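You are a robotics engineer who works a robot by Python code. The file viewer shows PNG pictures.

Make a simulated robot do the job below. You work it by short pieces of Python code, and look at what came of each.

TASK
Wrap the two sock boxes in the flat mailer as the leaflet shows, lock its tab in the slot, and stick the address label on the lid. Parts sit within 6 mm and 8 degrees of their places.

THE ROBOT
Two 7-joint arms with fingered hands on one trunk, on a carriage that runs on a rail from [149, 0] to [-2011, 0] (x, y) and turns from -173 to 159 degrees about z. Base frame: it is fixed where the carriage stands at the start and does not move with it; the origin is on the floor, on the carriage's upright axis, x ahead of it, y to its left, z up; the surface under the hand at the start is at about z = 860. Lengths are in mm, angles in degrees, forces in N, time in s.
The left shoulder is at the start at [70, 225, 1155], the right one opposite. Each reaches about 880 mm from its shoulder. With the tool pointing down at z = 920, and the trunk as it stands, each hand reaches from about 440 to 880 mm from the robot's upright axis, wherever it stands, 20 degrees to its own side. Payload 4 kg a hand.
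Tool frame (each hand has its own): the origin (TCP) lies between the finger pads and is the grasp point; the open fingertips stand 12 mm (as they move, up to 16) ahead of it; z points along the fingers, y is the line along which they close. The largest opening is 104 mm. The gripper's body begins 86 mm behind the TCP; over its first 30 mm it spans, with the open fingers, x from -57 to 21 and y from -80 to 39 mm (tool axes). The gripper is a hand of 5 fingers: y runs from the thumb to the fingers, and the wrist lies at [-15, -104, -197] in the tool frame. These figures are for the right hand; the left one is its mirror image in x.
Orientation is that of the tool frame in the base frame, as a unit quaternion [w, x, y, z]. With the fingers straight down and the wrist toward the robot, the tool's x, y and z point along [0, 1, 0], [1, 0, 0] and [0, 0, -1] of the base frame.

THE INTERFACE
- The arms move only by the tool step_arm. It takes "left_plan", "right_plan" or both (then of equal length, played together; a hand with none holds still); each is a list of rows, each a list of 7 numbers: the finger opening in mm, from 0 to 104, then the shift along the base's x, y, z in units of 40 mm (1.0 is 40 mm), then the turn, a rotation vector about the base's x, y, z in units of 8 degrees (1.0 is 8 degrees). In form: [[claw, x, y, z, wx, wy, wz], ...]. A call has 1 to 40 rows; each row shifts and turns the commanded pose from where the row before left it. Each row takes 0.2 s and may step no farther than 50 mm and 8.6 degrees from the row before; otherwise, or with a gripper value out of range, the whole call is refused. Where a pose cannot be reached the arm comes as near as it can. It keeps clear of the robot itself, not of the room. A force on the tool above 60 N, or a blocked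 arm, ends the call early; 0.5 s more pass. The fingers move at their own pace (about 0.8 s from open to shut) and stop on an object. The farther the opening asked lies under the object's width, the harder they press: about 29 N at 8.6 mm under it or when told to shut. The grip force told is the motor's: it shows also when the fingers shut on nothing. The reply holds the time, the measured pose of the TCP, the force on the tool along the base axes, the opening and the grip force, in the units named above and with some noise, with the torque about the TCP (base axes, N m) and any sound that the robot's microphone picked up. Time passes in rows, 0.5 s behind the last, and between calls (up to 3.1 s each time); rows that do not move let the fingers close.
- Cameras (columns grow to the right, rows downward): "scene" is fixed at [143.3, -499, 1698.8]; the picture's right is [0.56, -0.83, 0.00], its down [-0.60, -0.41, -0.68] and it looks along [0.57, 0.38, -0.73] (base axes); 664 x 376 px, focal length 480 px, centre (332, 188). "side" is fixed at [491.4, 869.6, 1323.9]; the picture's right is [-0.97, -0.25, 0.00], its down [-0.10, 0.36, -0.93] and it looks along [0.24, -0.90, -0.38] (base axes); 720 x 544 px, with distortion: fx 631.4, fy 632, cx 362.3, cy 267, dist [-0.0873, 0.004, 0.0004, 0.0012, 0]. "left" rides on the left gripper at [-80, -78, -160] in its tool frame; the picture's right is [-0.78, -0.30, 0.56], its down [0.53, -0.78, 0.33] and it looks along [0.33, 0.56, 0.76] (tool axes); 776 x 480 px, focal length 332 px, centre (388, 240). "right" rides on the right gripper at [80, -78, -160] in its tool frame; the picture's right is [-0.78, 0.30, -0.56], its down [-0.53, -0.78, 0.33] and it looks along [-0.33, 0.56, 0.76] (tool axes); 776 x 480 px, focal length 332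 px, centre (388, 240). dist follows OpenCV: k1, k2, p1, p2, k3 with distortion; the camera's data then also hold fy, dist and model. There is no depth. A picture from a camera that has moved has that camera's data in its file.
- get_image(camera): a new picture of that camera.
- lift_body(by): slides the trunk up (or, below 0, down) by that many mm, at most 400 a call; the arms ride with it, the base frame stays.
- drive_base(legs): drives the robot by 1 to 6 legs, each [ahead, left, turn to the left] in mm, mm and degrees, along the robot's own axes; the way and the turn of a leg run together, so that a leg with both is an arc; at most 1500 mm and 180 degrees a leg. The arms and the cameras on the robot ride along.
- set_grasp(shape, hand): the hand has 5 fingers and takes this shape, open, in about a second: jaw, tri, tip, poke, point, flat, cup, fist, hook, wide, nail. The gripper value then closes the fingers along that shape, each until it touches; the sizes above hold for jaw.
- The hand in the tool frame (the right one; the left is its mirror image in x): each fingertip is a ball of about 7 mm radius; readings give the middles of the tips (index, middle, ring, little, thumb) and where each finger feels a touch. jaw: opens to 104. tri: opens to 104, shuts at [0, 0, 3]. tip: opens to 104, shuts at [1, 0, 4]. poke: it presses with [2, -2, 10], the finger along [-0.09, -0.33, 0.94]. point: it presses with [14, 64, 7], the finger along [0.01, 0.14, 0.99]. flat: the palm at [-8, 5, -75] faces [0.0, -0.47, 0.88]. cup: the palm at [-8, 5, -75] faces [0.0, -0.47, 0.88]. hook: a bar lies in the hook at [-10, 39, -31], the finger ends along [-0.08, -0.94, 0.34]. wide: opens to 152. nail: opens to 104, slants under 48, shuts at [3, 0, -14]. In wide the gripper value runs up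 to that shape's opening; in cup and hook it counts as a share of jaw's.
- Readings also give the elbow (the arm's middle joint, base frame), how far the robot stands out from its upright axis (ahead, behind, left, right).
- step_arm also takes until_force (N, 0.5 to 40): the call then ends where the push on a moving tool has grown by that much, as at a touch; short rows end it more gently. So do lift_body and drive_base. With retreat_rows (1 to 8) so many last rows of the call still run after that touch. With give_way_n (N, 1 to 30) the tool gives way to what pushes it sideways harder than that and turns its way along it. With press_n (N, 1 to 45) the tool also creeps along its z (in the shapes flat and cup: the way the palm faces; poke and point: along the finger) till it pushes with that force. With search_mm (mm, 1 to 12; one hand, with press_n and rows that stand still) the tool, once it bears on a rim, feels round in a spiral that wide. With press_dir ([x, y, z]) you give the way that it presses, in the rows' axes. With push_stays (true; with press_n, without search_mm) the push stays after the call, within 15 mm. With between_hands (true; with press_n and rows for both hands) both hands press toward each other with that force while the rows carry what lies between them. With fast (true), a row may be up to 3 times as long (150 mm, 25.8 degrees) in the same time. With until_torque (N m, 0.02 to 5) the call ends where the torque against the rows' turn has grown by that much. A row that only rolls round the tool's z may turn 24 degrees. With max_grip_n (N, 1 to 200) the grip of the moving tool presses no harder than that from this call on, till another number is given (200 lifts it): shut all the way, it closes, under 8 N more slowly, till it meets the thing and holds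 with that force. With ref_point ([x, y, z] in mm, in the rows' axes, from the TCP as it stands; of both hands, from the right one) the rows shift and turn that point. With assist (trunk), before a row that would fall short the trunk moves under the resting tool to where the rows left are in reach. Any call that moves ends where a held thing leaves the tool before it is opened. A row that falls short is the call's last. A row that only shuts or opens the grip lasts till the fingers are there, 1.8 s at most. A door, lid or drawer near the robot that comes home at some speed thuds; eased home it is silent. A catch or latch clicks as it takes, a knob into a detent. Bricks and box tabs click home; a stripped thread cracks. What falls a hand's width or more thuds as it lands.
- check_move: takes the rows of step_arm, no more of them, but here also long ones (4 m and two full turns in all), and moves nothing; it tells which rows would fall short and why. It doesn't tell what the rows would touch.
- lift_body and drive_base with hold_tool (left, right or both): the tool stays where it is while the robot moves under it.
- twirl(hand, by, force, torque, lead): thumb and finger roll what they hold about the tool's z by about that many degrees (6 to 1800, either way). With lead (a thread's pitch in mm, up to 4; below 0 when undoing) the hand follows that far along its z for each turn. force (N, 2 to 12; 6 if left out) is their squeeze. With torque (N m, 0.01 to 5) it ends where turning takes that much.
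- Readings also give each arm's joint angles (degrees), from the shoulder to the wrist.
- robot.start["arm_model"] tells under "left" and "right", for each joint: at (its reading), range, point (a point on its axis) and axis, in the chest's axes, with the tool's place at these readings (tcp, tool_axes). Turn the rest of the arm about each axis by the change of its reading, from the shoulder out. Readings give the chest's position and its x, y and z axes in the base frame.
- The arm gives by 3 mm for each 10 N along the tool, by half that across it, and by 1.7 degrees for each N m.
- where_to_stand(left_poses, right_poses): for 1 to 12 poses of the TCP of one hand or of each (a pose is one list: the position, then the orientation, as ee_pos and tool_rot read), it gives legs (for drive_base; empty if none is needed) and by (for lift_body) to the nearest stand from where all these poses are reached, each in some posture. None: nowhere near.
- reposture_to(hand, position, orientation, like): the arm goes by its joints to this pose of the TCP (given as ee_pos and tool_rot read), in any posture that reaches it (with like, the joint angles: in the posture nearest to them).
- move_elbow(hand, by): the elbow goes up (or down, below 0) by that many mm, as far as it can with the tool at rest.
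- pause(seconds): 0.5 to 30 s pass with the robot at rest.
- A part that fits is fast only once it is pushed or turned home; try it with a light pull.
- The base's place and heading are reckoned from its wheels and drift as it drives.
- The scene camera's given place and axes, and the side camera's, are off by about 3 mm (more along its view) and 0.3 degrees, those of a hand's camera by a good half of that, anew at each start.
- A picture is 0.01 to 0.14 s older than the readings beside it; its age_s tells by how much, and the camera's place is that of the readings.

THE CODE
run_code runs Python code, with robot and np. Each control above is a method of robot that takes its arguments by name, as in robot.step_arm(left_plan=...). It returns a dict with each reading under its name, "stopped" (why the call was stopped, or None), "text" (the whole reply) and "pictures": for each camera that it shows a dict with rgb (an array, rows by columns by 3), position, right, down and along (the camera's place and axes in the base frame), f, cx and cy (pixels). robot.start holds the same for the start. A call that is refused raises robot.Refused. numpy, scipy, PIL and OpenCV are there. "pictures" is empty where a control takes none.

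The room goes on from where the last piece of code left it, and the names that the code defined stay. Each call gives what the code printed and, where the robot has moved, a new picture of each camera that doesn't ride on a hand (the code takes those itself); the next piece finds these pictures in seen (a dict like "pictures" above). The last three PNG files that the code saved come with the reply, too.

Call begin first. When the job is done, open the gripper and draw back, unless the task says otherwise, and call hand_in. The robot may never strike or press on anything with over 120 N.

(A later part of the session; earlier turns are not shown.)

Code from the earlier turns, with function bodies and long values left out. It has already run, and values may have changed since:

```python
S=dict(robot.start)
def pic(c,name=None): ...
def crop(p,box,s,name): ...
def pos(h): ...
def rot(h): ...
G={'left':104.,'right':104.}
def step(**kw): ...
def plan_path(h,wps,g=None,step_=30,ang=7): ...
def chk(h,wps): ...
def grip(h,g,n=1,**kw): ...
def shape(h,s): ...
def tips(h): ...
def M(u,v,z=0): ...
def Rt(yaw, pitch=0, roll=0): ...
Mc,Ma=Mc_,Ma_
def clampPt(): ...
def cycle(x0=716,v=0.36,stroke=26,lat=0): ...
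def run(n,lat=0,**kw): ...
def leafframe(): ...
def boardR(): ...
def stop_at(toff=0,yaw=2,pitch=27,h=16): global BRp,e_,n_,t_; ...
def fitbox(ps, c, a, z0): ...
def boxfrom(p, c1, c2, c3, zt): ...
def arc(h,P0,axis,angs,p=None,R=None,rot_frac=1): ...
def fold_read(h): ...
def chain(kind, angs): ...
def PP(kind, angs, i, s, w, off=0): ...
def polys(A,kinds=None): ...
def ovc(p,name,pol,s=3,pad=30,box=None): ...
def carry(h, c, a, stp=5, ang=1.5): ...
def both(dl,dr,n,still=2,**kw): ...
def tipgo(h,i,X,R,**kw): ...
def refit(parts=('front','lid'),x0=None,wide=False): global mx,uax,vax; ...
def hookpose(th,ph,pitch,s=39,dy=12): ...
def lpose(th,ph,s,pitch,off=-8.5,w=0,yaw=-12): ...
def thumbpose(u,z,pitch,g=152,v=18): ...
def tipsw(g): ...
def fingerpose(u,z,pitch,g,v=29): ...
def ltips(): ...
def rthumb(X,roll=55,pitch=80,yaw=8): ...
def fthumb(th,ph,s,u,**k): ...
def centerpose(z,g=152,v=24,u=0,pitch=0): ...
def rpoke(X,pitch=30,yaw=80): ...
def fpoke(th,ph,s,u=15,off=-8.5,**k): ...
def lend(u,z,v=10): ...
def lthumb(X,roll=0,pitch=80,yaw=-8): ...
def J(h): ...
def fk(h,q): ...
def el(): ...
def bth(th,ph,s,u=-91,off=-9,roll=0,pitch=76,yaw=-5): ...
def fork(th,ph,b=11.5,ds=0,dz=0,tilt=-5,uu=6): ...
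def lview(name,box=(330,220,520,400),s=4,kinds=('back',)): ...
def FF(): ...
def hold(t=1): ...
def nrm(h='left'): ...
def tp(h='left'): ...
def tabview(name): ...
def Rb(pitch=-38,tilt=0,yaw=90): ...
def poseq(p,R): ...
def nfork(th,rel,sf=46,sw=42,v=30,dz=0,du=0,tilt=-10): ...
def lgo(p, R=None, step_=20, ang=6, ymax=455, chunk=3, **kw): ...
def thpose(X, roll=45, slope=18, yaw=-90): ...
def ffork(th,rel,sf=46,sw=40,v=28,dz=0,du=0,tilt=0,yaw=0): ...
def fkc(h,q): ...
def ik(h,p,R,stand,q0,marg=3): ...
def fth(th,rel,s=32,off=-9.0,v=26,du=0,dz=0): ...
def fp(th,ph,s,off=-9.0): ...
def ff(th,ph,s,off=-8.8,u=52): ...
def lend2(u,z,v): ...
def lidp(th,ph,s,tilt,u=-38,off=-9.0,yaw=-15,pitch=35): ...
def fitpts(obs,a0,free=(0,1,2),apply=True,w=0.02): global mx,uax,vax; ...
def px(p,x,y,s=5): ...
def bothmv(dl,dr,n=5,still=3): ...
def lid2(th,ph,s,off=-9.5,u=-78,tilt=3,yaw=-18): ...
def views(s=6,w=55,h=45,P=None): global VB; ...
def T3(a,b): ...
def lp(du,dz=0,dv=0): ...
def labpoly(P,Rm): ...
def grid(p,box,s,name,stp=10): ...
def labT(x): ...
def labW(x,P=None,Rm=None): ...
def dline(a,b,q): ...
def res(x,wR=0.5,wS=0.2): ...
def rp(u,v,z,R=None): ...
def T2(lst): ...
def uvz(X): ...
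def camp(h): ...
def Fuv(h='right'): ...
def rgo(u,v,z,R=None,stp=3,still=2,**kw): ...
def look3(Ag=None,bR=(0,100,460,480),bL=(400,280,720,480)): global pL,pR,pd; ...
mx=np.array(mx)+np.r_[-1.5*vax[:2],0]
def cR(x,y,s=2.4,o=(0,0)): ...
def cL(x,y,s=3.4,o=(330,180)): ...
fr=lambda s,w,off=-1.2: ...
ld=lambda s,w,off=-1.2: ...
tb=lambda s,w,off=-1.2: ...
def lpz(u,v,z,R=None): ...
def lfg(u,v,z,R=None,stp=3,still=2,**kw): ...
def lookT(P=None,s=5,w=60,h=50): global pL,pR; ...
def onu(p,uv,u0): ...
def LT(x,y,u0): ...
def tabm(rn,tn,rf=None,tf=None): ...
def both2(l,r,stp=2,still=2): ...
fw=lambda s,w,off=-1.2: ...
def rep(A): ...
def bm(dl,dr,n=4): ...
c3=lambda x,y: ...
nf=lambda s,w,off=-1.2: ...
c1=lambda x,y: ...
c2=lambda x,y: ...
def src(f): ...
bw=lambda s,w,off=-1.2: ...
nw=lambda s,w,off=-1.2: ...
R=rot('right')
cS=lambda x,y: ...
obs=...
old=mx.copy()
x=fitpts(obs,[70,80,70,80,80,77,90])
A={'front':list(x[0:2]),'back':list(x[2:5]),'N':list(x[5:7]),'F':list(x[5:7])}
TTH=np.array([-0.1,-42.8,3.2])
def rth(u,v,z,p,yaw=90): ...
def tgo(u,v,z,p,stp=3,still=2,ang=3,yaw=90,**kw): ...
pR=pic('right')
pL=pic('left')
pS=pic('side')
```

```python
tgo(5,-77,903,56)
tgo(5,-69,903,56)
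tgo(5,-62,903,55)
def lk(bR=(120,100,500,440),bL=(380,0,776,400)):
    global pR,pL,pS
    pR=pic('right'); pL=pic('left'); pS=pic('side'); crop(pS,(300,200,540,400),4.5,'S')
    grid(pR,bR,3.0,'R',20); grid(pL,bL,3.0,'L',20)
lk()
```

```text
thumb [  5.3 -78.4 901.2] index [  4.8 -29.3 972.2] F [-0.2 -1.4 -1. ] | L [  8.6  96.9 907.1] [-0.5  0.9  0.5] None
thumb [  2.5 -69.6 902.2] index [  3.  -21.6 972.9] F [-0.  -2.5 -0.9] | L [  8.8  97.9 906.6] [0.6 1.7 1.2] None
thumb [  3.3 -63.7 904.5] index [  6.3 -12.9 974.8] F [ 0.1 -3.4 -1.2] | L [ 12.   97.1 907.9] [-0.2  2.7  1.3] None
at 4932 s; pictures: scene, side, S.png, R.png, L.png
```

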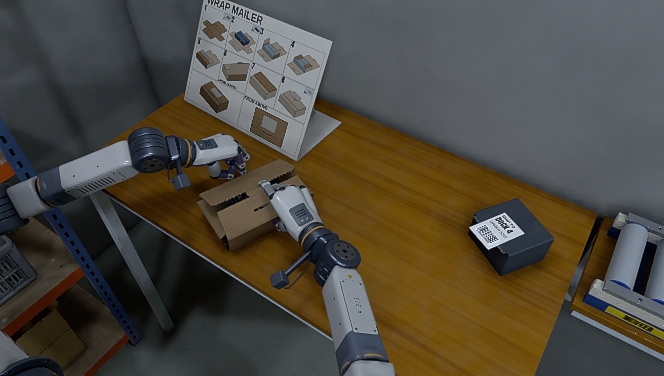

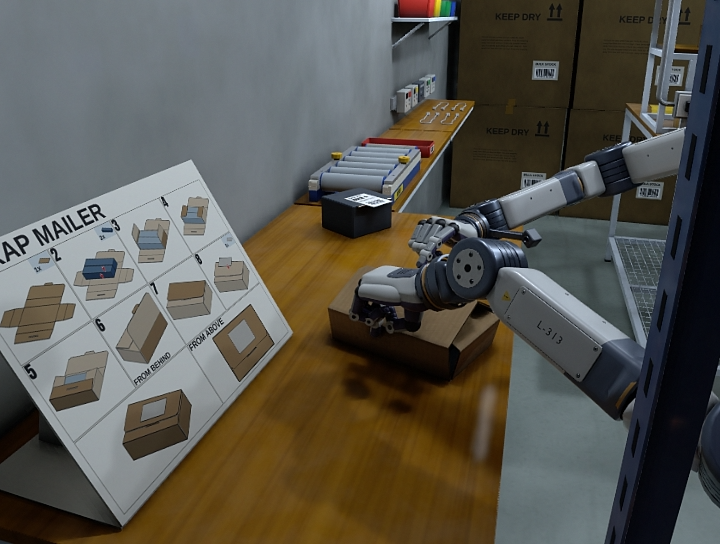

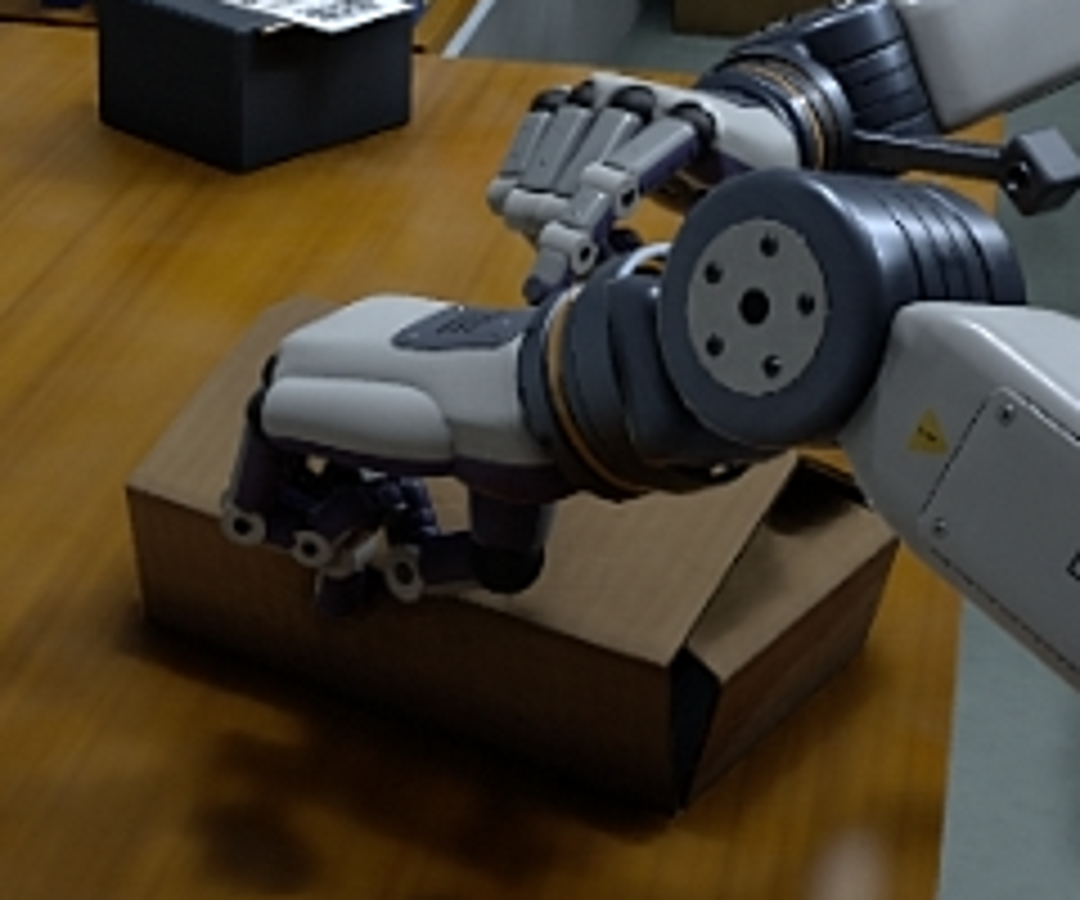

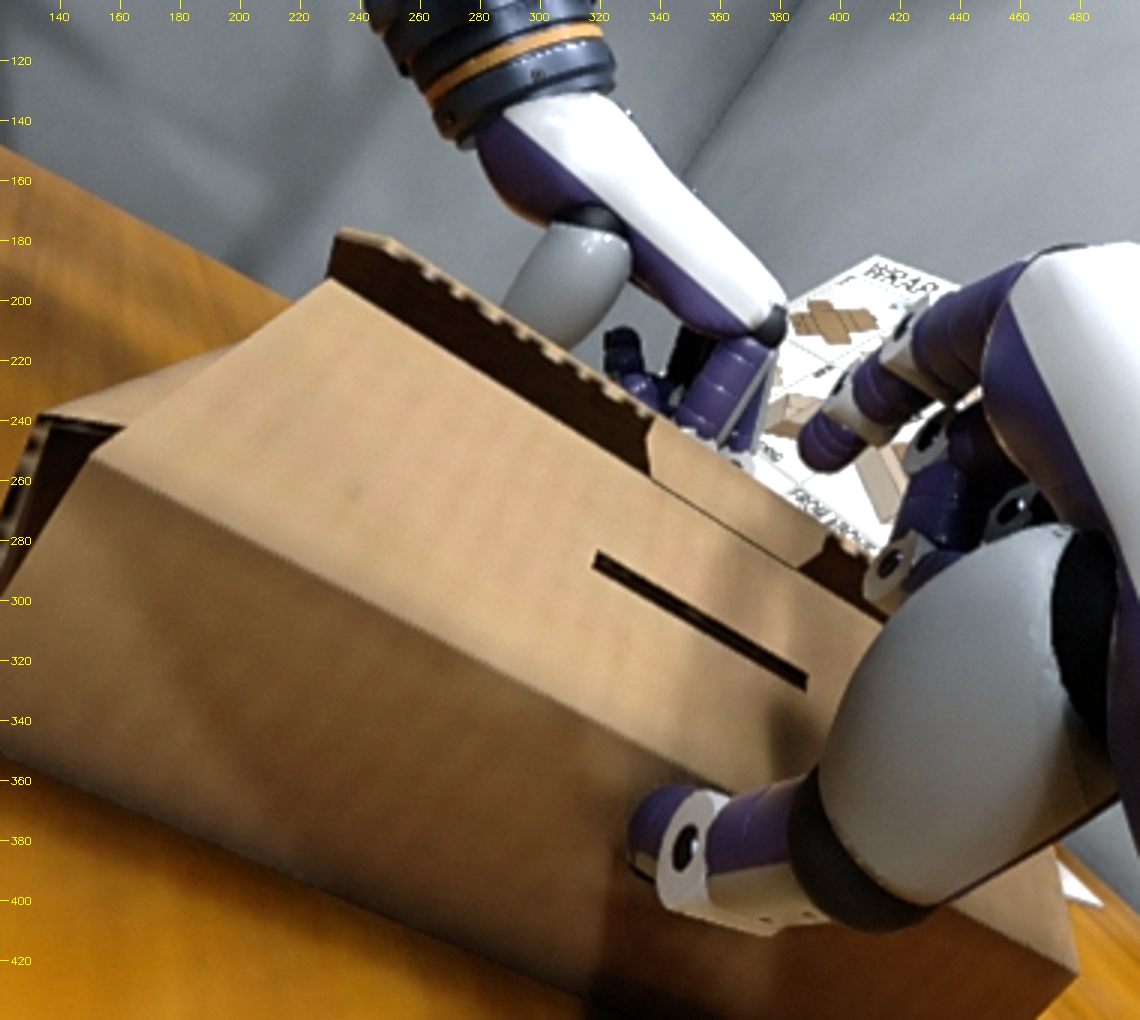

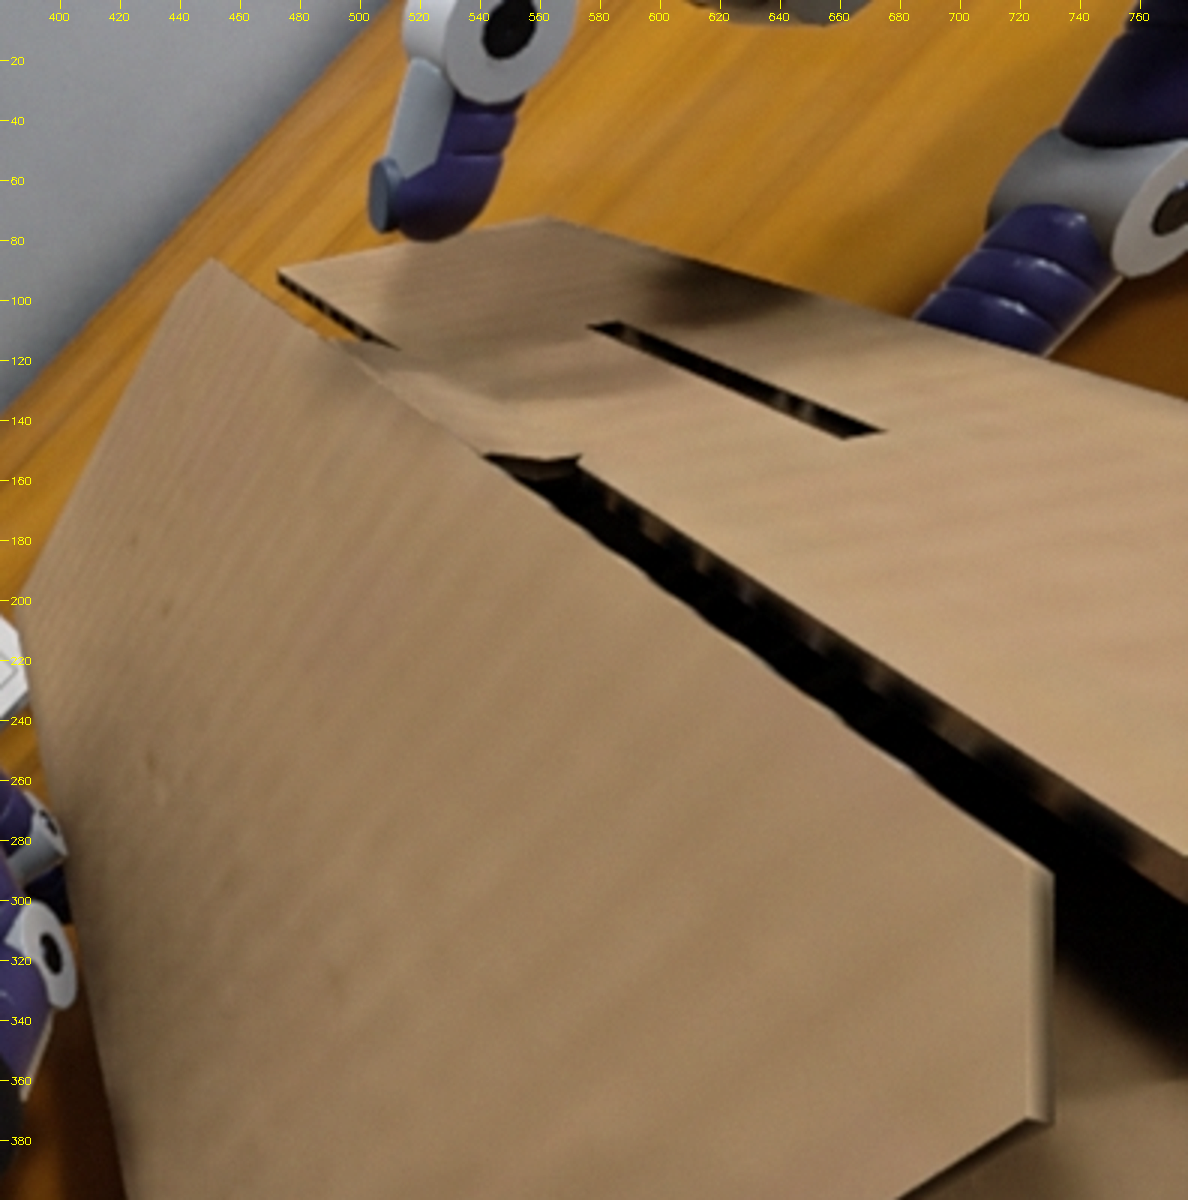

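```python
obs=[(pR,fr(34.5,-26),(319.5,283)),(pR,fr(29.5,-26),(317,289)),(pR,fr(29.5,26),(389,330.5)),(pR,fr(34.5,26),(389.5,324.5)),
(pR,fr(62,-95.5),(230,193)),(pR,fr(0,-101.5),(150,251)),(pR,fr(0,101.5),(479.5,423)),
(pR,tb(15.5,-20),(337,259)),(pR,tb(15.5,20),(386,289)),(pR,ld(85.5,-101.5),(232.5,176)),(pR,ld(96,-91),(252,179.5)),
(pR,nf(0,-61),(132.5,238)),
(pL,fr(62,95.5),(472.5,89.5)),(pL,fr(0,101.5),(563,72)),(pL,fr(34.5,26),(575.5,108.5)),(pL,fr(29.5,26),(587,106.5)),(pL,fr(29.5,-26),(676,143.5)),(pL,fr(34.5,-26),(661.5,146)),
(pL,ld(96,91),(450.5,86)),(pL,ld(0,101.5),(384,204)),(pL,tb(15.5,-20),(574,151)),(pL,ld(85.5,-101.5),(722.5,372)),(pL,ld(96,-91),(723,287)),
(pS,bw(0,101.5),cS(145,617)),(pS,bw(0,-101.5),cS(675,812)),(pS,bw(54.8,101.5),cS(127,487)),(pS,bw(54.8,-101.5),cS(669,665)),(pS,nf(0,61),cS(720,683))]
x=fitpts(obs,[78,80,78,78,78,77,90])
print(mx)
A={'front':list(x[0:2]),'back':list(x[2:5]),'N':list(x[5:7]),'F':list(x[5:7])}; rep(A)
t=tips('right'); print(uvz(t[4]),uvz(t[0]),uvz(tips('left')[0]))
crop(pR,(300,220,420,340),9,'R'); crop(pL,(470,80,620,200),8,'L')
```

```text
fit [ 79.6  67.9  78.   76.2  76.8  77.1 129.8   5.1  14.4  -0.6] res [ 2.2  0.4  2.6  0.7  3.1  1.1  3.1  0.6 -0.5 -4.1 -3.1 -0.3  5.7  3.5  2.1  0.4  1.9  1.   0.2 -3.1 -1.4 -2.7 -0.2 -0.1  0.2 -0.3 -0.9  2.3  0.4  1.5 -0.8
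  2.  -0.7  1.9 -0.3  1.5  0.8  0.8  0.8  0.8  2.2  2.   0.6  1.8 -1.  -1.4  0.4  0.9 -0.1  0.3 -1.1  0.7 -0.8  1.6  0.  -1.9  0.  -0.2 -0.  -0.  -0.   0.
  0.8]
[632.4  37.1 -21.7]
root [ -0.  -11.3 958.4] tip [ -0.  -21.1 946.4] slot [  0.  -46.6 931.7] flap edge [ -0.  -21.3 947.8]
[  4.5 -78.9 904.5] [  7.  -28.1 974.8] [ 11.5  82.  907.9]
at 4932 s; pictures: R.png, L.png
```

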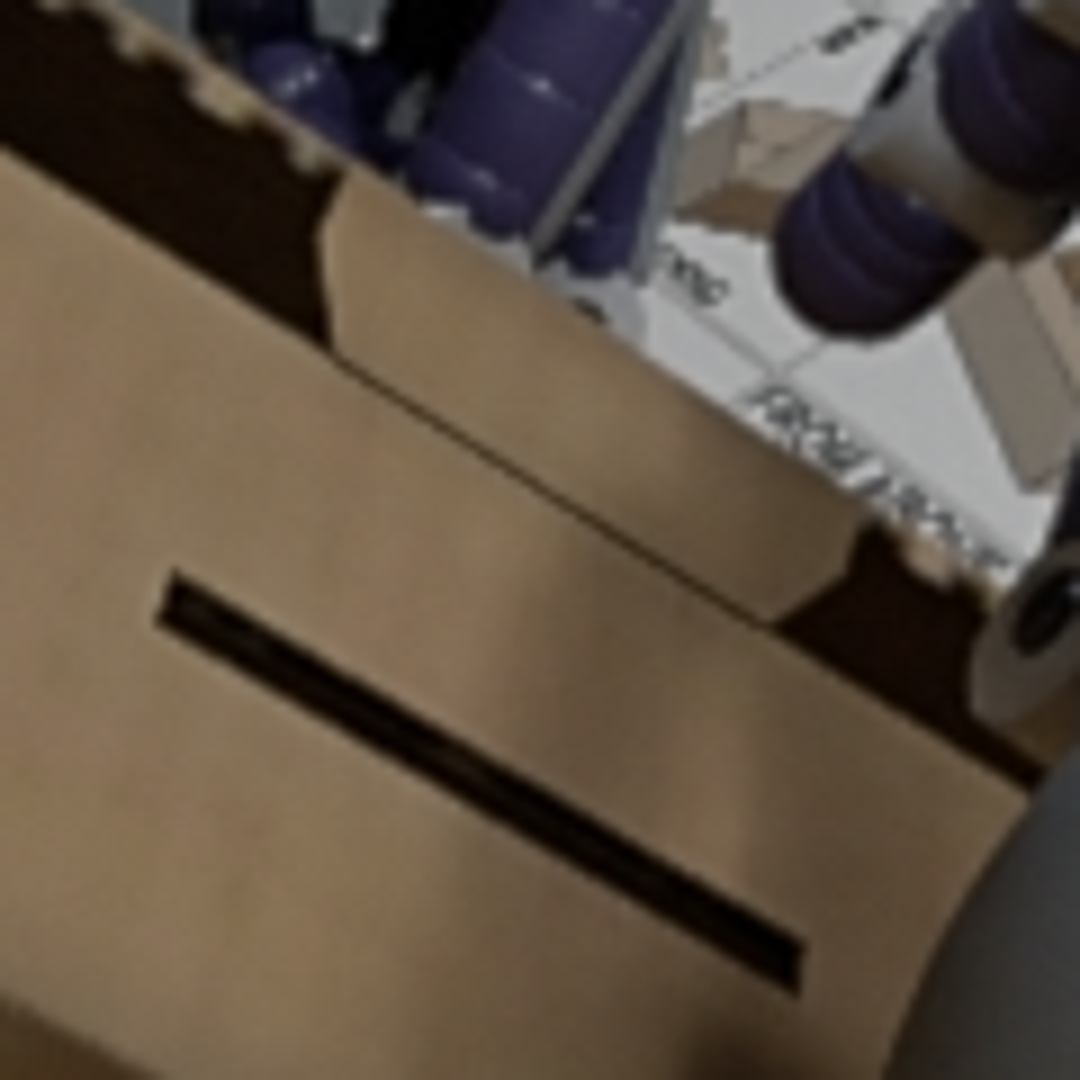

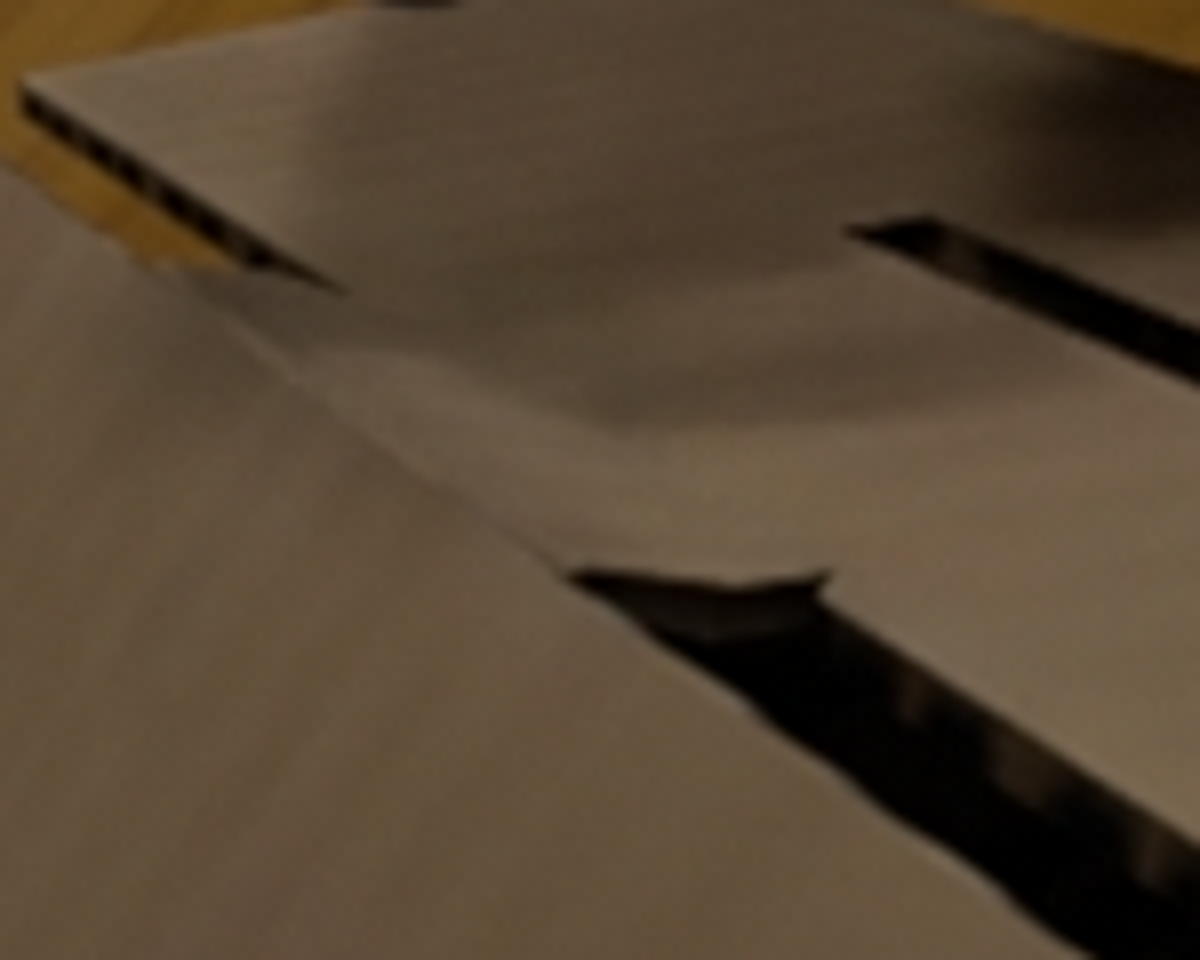

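```python
from scipy.spatial.transform import Rotation as Rot
def rth(u,v,z,p,yaw=90,g=None):
    g=G['right'] if g is None else g
    R=Rt(Ma+yaw,p); return M(u,v,z)-R@np.array([-0.1,-(g/2+7.8),3.2]),R
def tgap(g1,n):
    g0=G['right']; R=rot('right'); d=R@np.array([0,(g1-g0)/2/n,0])
    rows=[[g0+(g1-g0)*(i+1)/n]+list(d/40)+[0,0,0] for i in range(n)]+[[g1,0,0,0,0,0,0]]*2
    r=step(right_plan=[[float(a) for a in rw] for rw in rows]); G['right']=g1
    t=tips('right'); print('thumb',uvz(t[4]),'index',uvz(t[0]),'F',Fuv('right'),'| L',uvz(tips('left')[0]),Fuv('left'),r['stopped'])
tgo(7,-86,902,55,stp=2)
tgo(7,-96,902,55,stp=2)
tgap(26,9)
lk()
```

```text
thumb [  5.5 -84.2 900.1] index [  6.1 -35.7 970. ] F [0.3 0.  0.2] | L [  9.4  82.5 906.5] [0.3 1.4 1.1] None
thumb [  6.7 -96.6 901.7] index [  6.5 -47.7 971.4] F [-0.2  0.2 -0.1] | L [  9.5  82.6 906.3] [0.1 0.6 0.1] None
thumb [  7.4 -96.1 900.4] index [  7.6 -71.7 932.8] F [0.1 0.  0.1] | L [  8.9  82.9 907. ] [0.4 0.6 0.1] None
at 4938 s; pictures: scene, side, S.png, R.png, L.png
```

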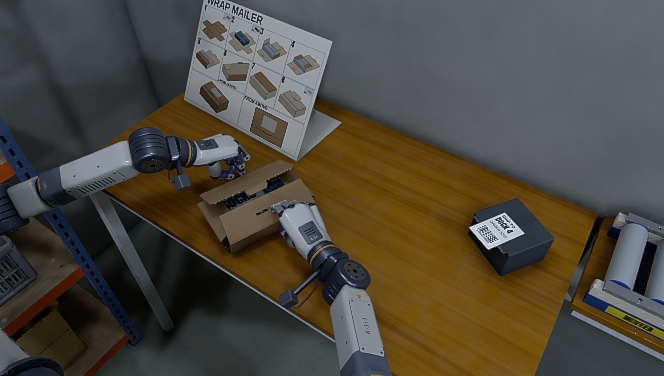

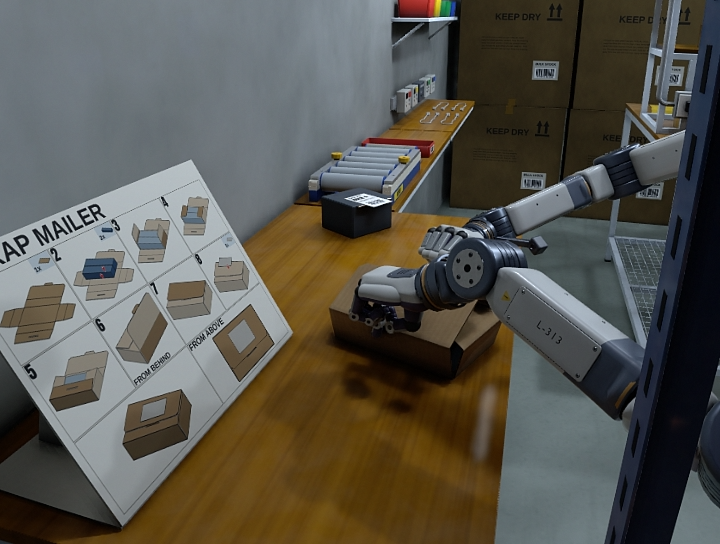

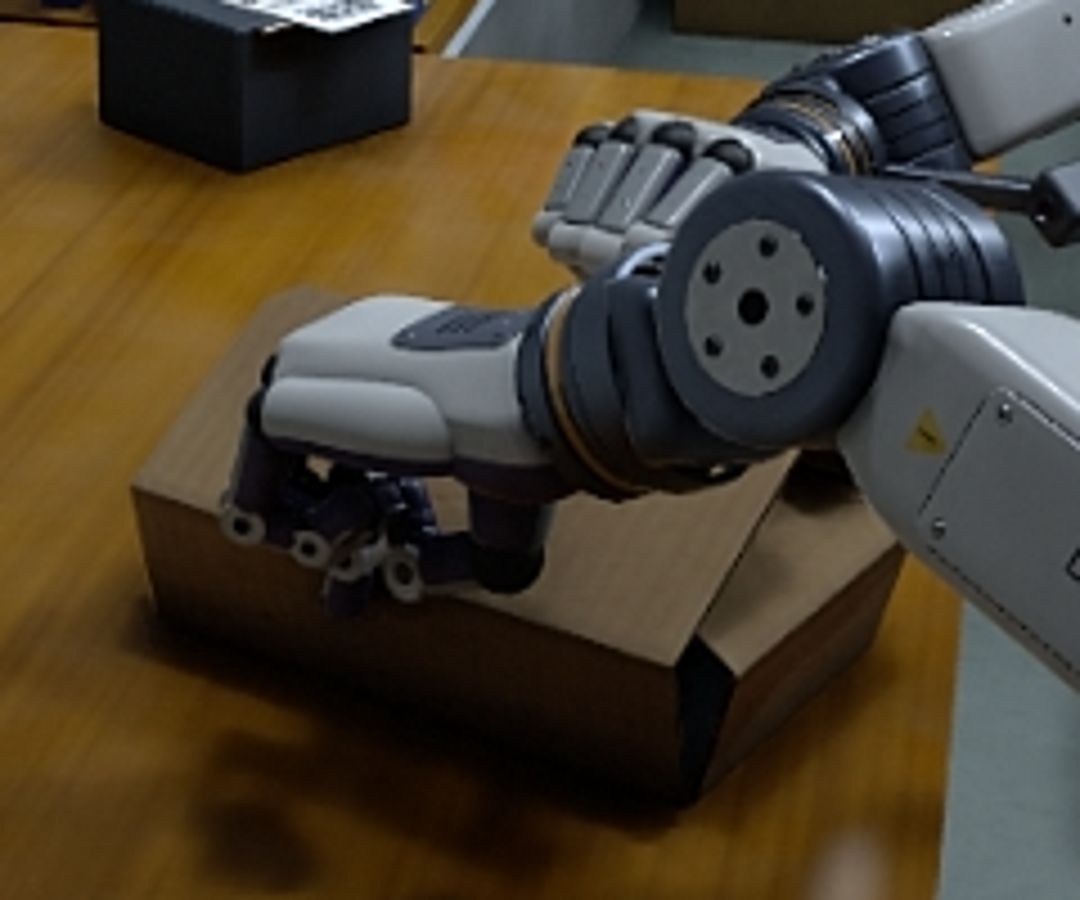

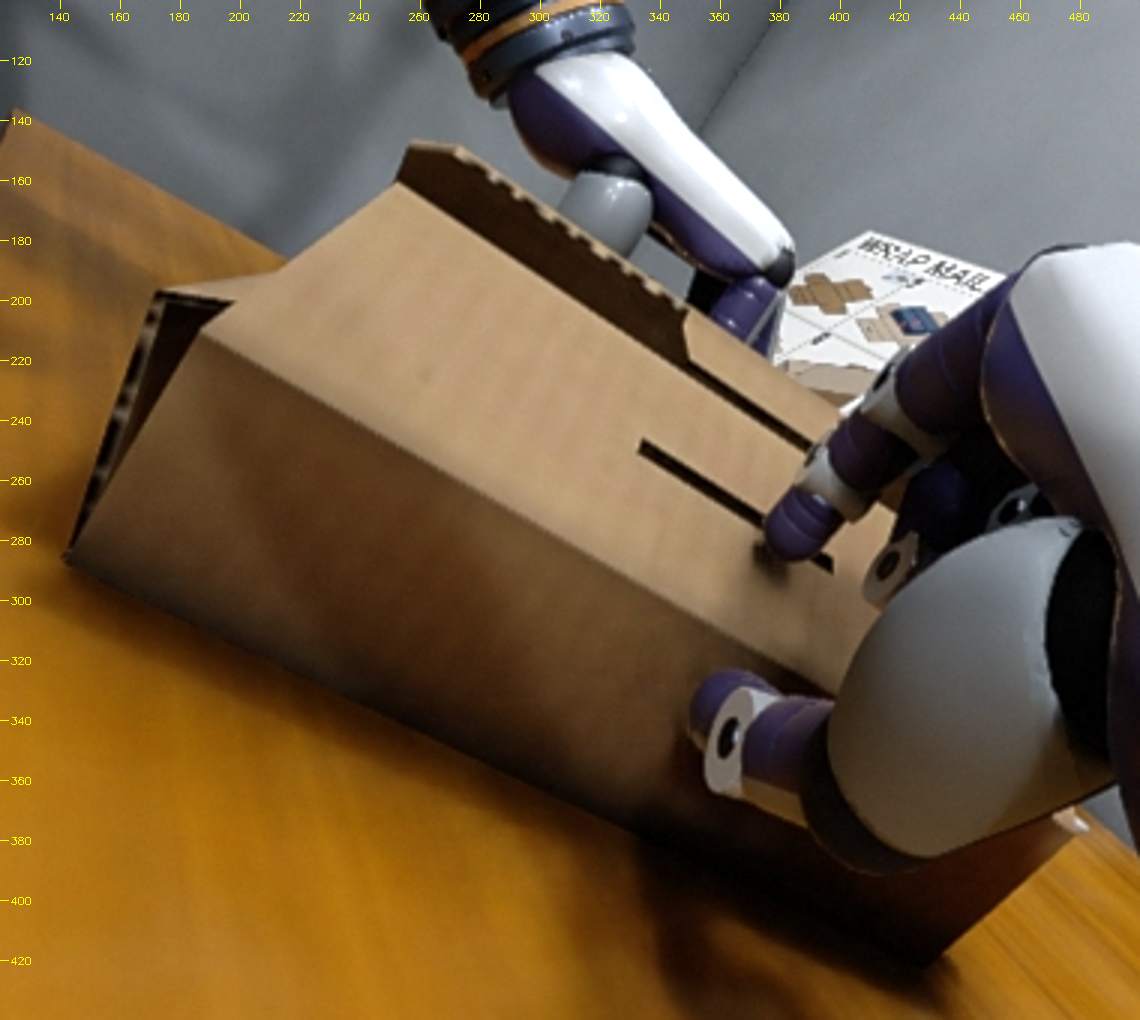

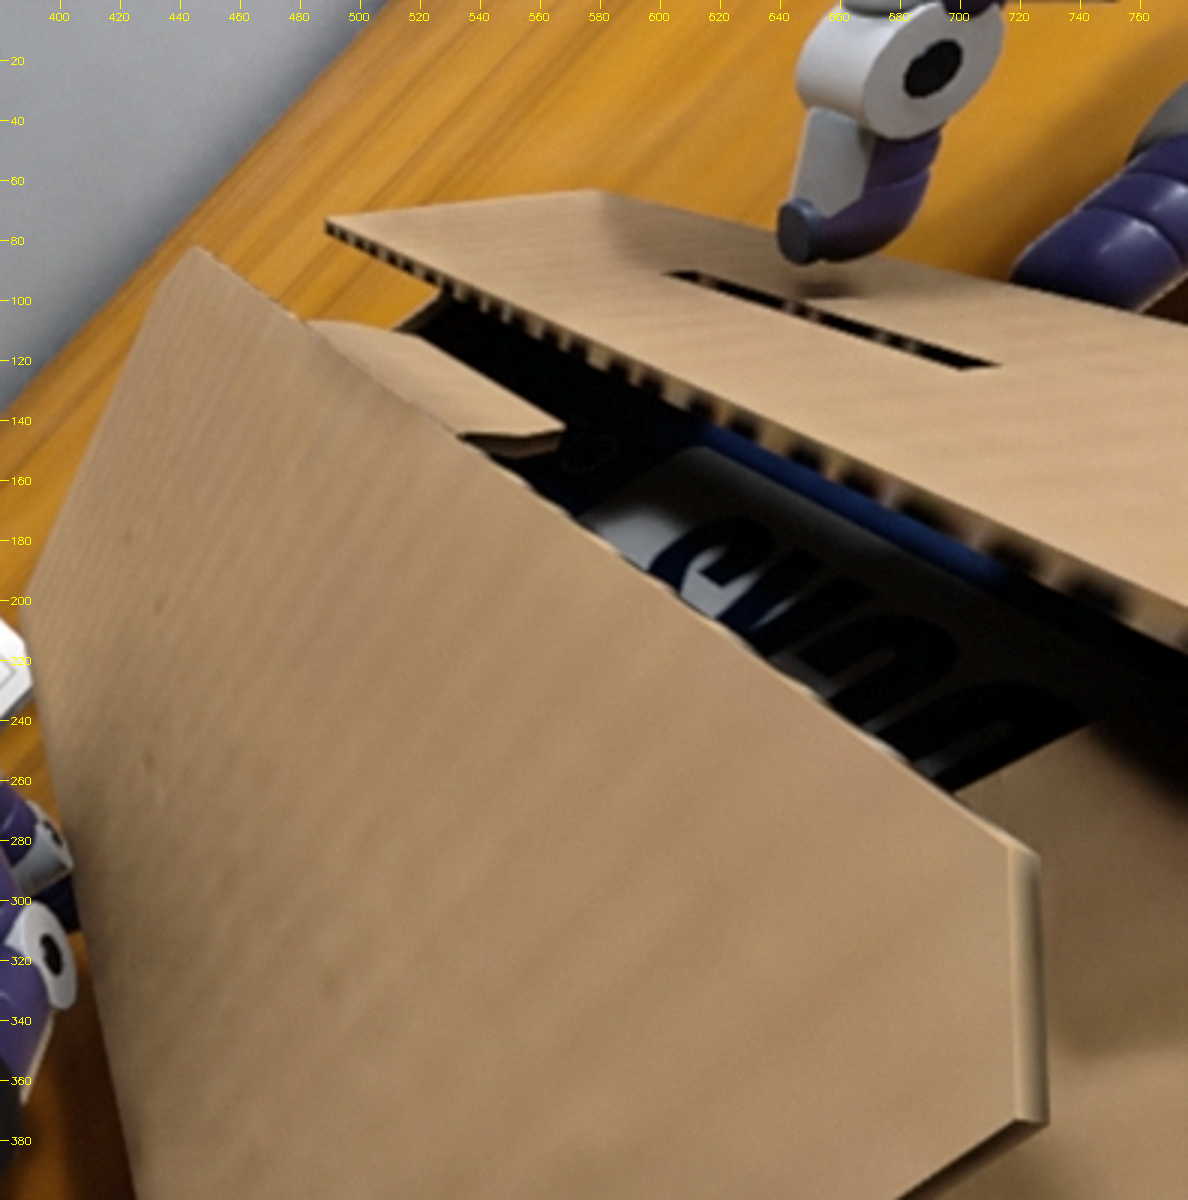

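```python
RL=Rt(Ma,22)
lfg(9,95,907,stp=3)
lfg(40,95,907,stp=5)
lfg(40,86,907,stp=3)
tgo(7,-101,902,55,stp=3)
tgo(39,-101,902,55,stp=5)
tgap(20,1)
tgo(39,-94,901.5,50,stp=2)
tgo(39,-90,901,44,stp=2)
tgo(39,-87,900,40,stp=2)
print(S.get('right_touch'))
lk()
```

```text
L [ 11.   94.4 906.5] F [-0.4  0.5 -0.1] None [272.0, 385.3, 982.6]
L [ 41.3  94.2 906.1] F [ 0.1 -0.3 -0.5] None [290.9, 363.9, 990.1]
L [ 42.8  85.7 906.3] F [0.2 0.4 0. ] None [288.9, 361.0, 986.9]
thumb [   8.1 -101.6  903.8] index [  8.3 -77.1 936. ] F [ 0.5 -0.3 -0.3] | L [ 41.9  85.2 906. ] [0.5 0.6 0.3] None
thumb [  38.2 -101.9  903.4] index [ 38.5 -77.5 935.8] F [ 0.3 -0.3 -0.5] | L [ 41.8  85.2 906. ] [ 0.2  0.6 -0.3] None
thumb [  37.1 -101.   903.3] index [ 37.1 -81.  929.8] F [-0.1  0.1  0. ] | L [ 41.9  85.2 905.9] [0.2 0.5 0.2] None
thumb [ 39.1 -95.7 903.8] index [ 38.6 -73.4 929.1] F [-0.2 -2.3  2. ] | L [ 42.7  85.4 906.9] [ 0.   1.1 -0. ] None
thumb [ 39.3 -87.9 900.8] index [ 38.7 -61.3 924.7] F [ 0.2 -2.3  3.7] | L [ 42.4  85.9 906.2] [ 0.3  1.  -0.1] None
thumb [ 38.9 -87.5 902.7] index [ 38.6 -60.7 923.9] F [ 1.1 -1.9  4.3] | L [ 44.1  85.8 905.7] [-0.   0.2 -0.2] None
[[2.1, 17.8, 12.6], None, None, None, None]
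at 4951 s; pictures: scene, side, S.png, R.png, L.png
```

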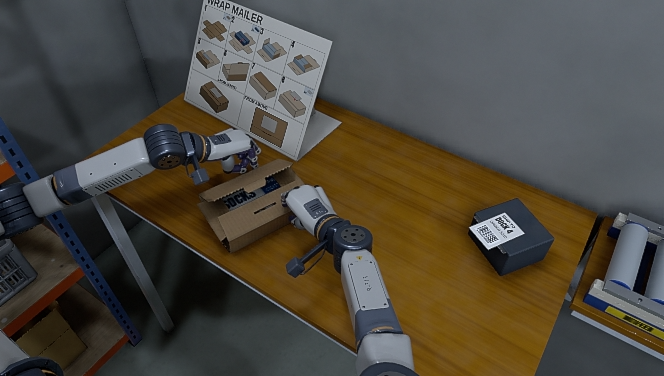

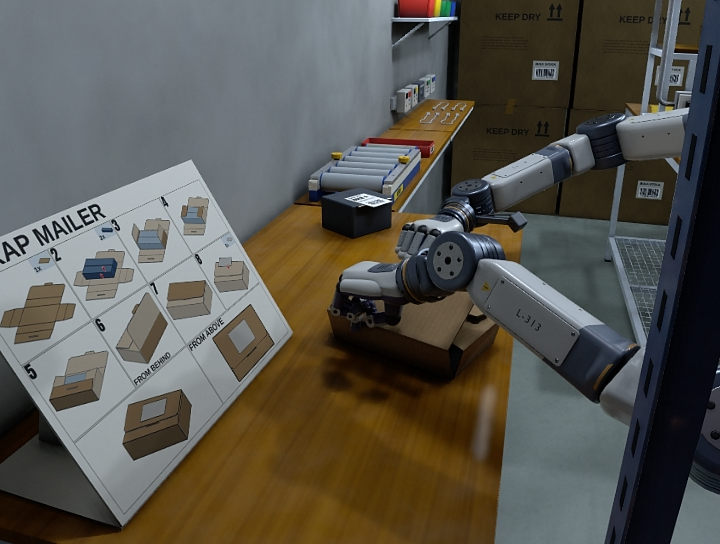

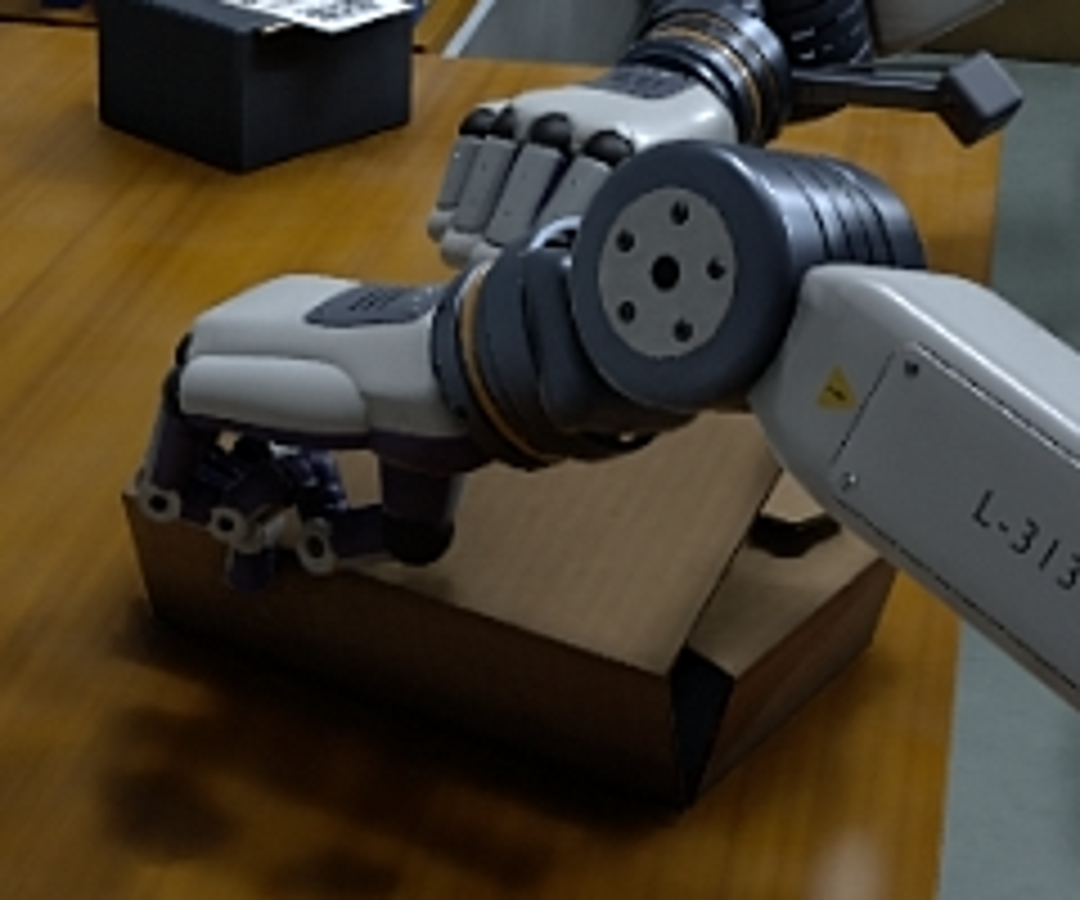

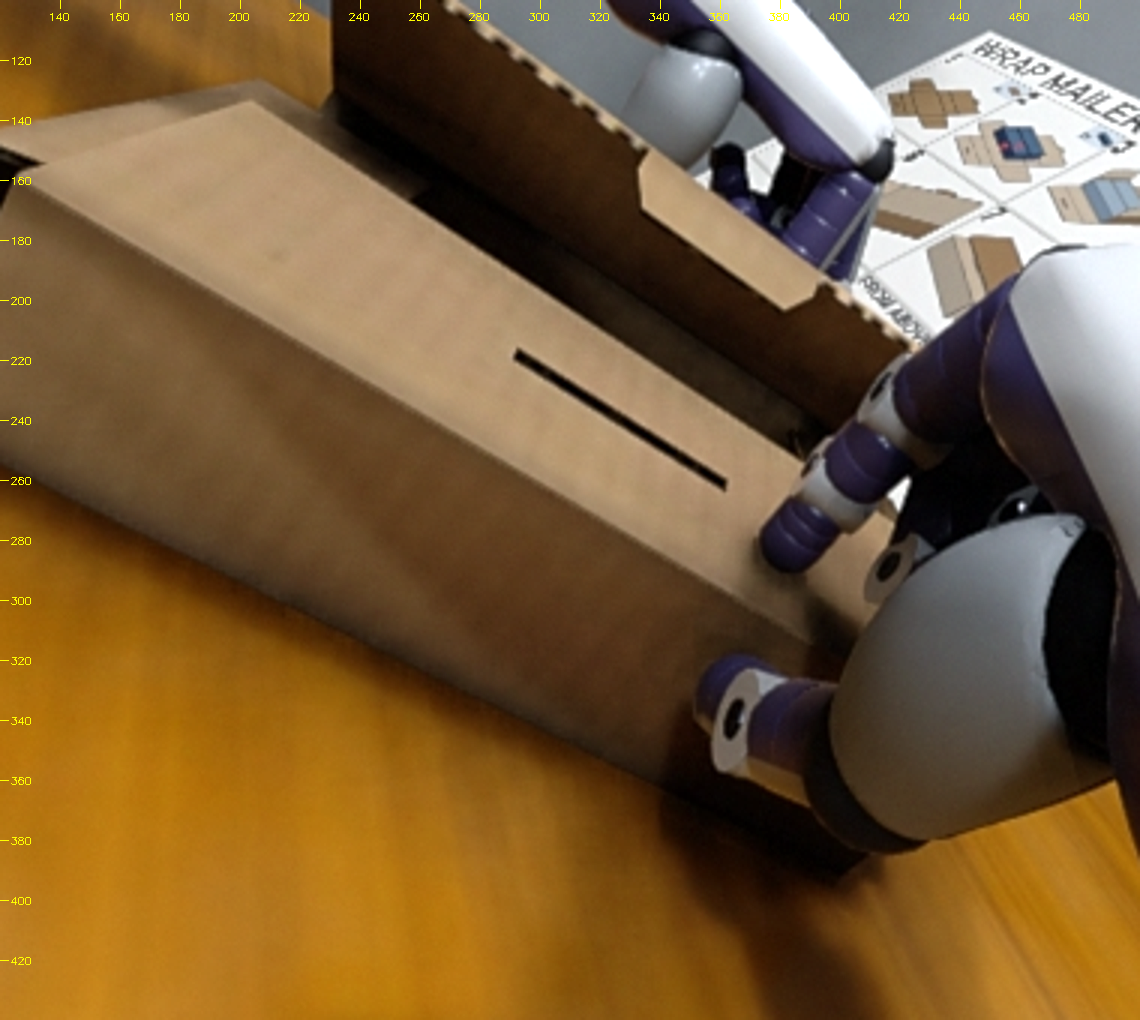

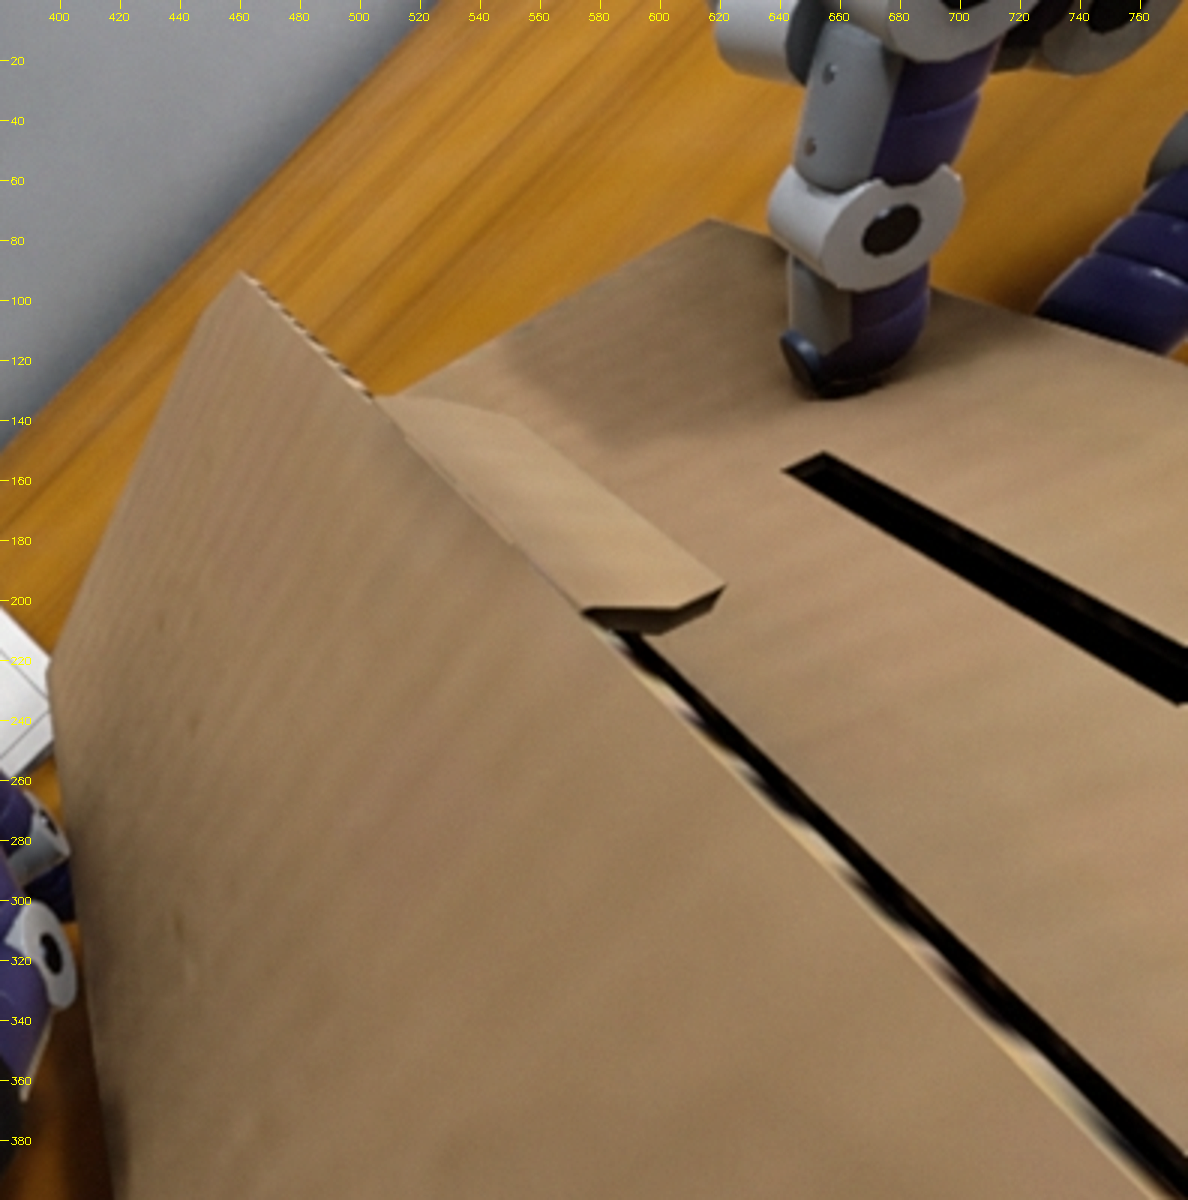

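```python
lfg(42,98,907,stp=4)
lfg(36,100,955,stp=8)
lfg(20,66,952,stp=8)
for z in (940,934,929,925,922):
    lfg(20,65,z,stp=2.5)
    if Fuv('left')[2]>6: break
print(Fuv('right'),uvz(tips('right')[0]))
lk((60,60,500,400))
```

```text
L [ 42.9  99.2 908.3] F [ 0.1 -0.3 -0.1] None [290.0, 367.6, 990.6]
L [ 36.6 101.3 954.2] F [ 0.2 -0.1 -0.1] None [302.3, 371.7, 1006.9]
L [ 22.1  66.  950.3] F [ 0.   0.  -0.5] None [294.1, 369.2, 994.6]
L [ 22.1  66.3 941.5] F [ 0.2 -0.3 -0.1] None [289.6, 367.6, 991.3]
L [ 19.7  65.4 932.5] F [-0.1  0.   0.8] None [286.3, 370.5, 984.7]
L [ 22.   66.9 928.4] F [-0.5  0.5  1.6] None [286.3, 370.5, 984.7]
L [ 21.6  63.8 927. ] F [-0.9  0.8  4.8] None [286.8, 366.3, 985.5]
L [ 22.4  66.  925.6] F [-0.4  1.1  8.5] None [284.8, 363.2, 983.9]
[1.3 0.3 3.3] [ 38.2 -61.2 922.9]
at 4962 s; pictures: scene, side, S.png, R.png, L.png
```

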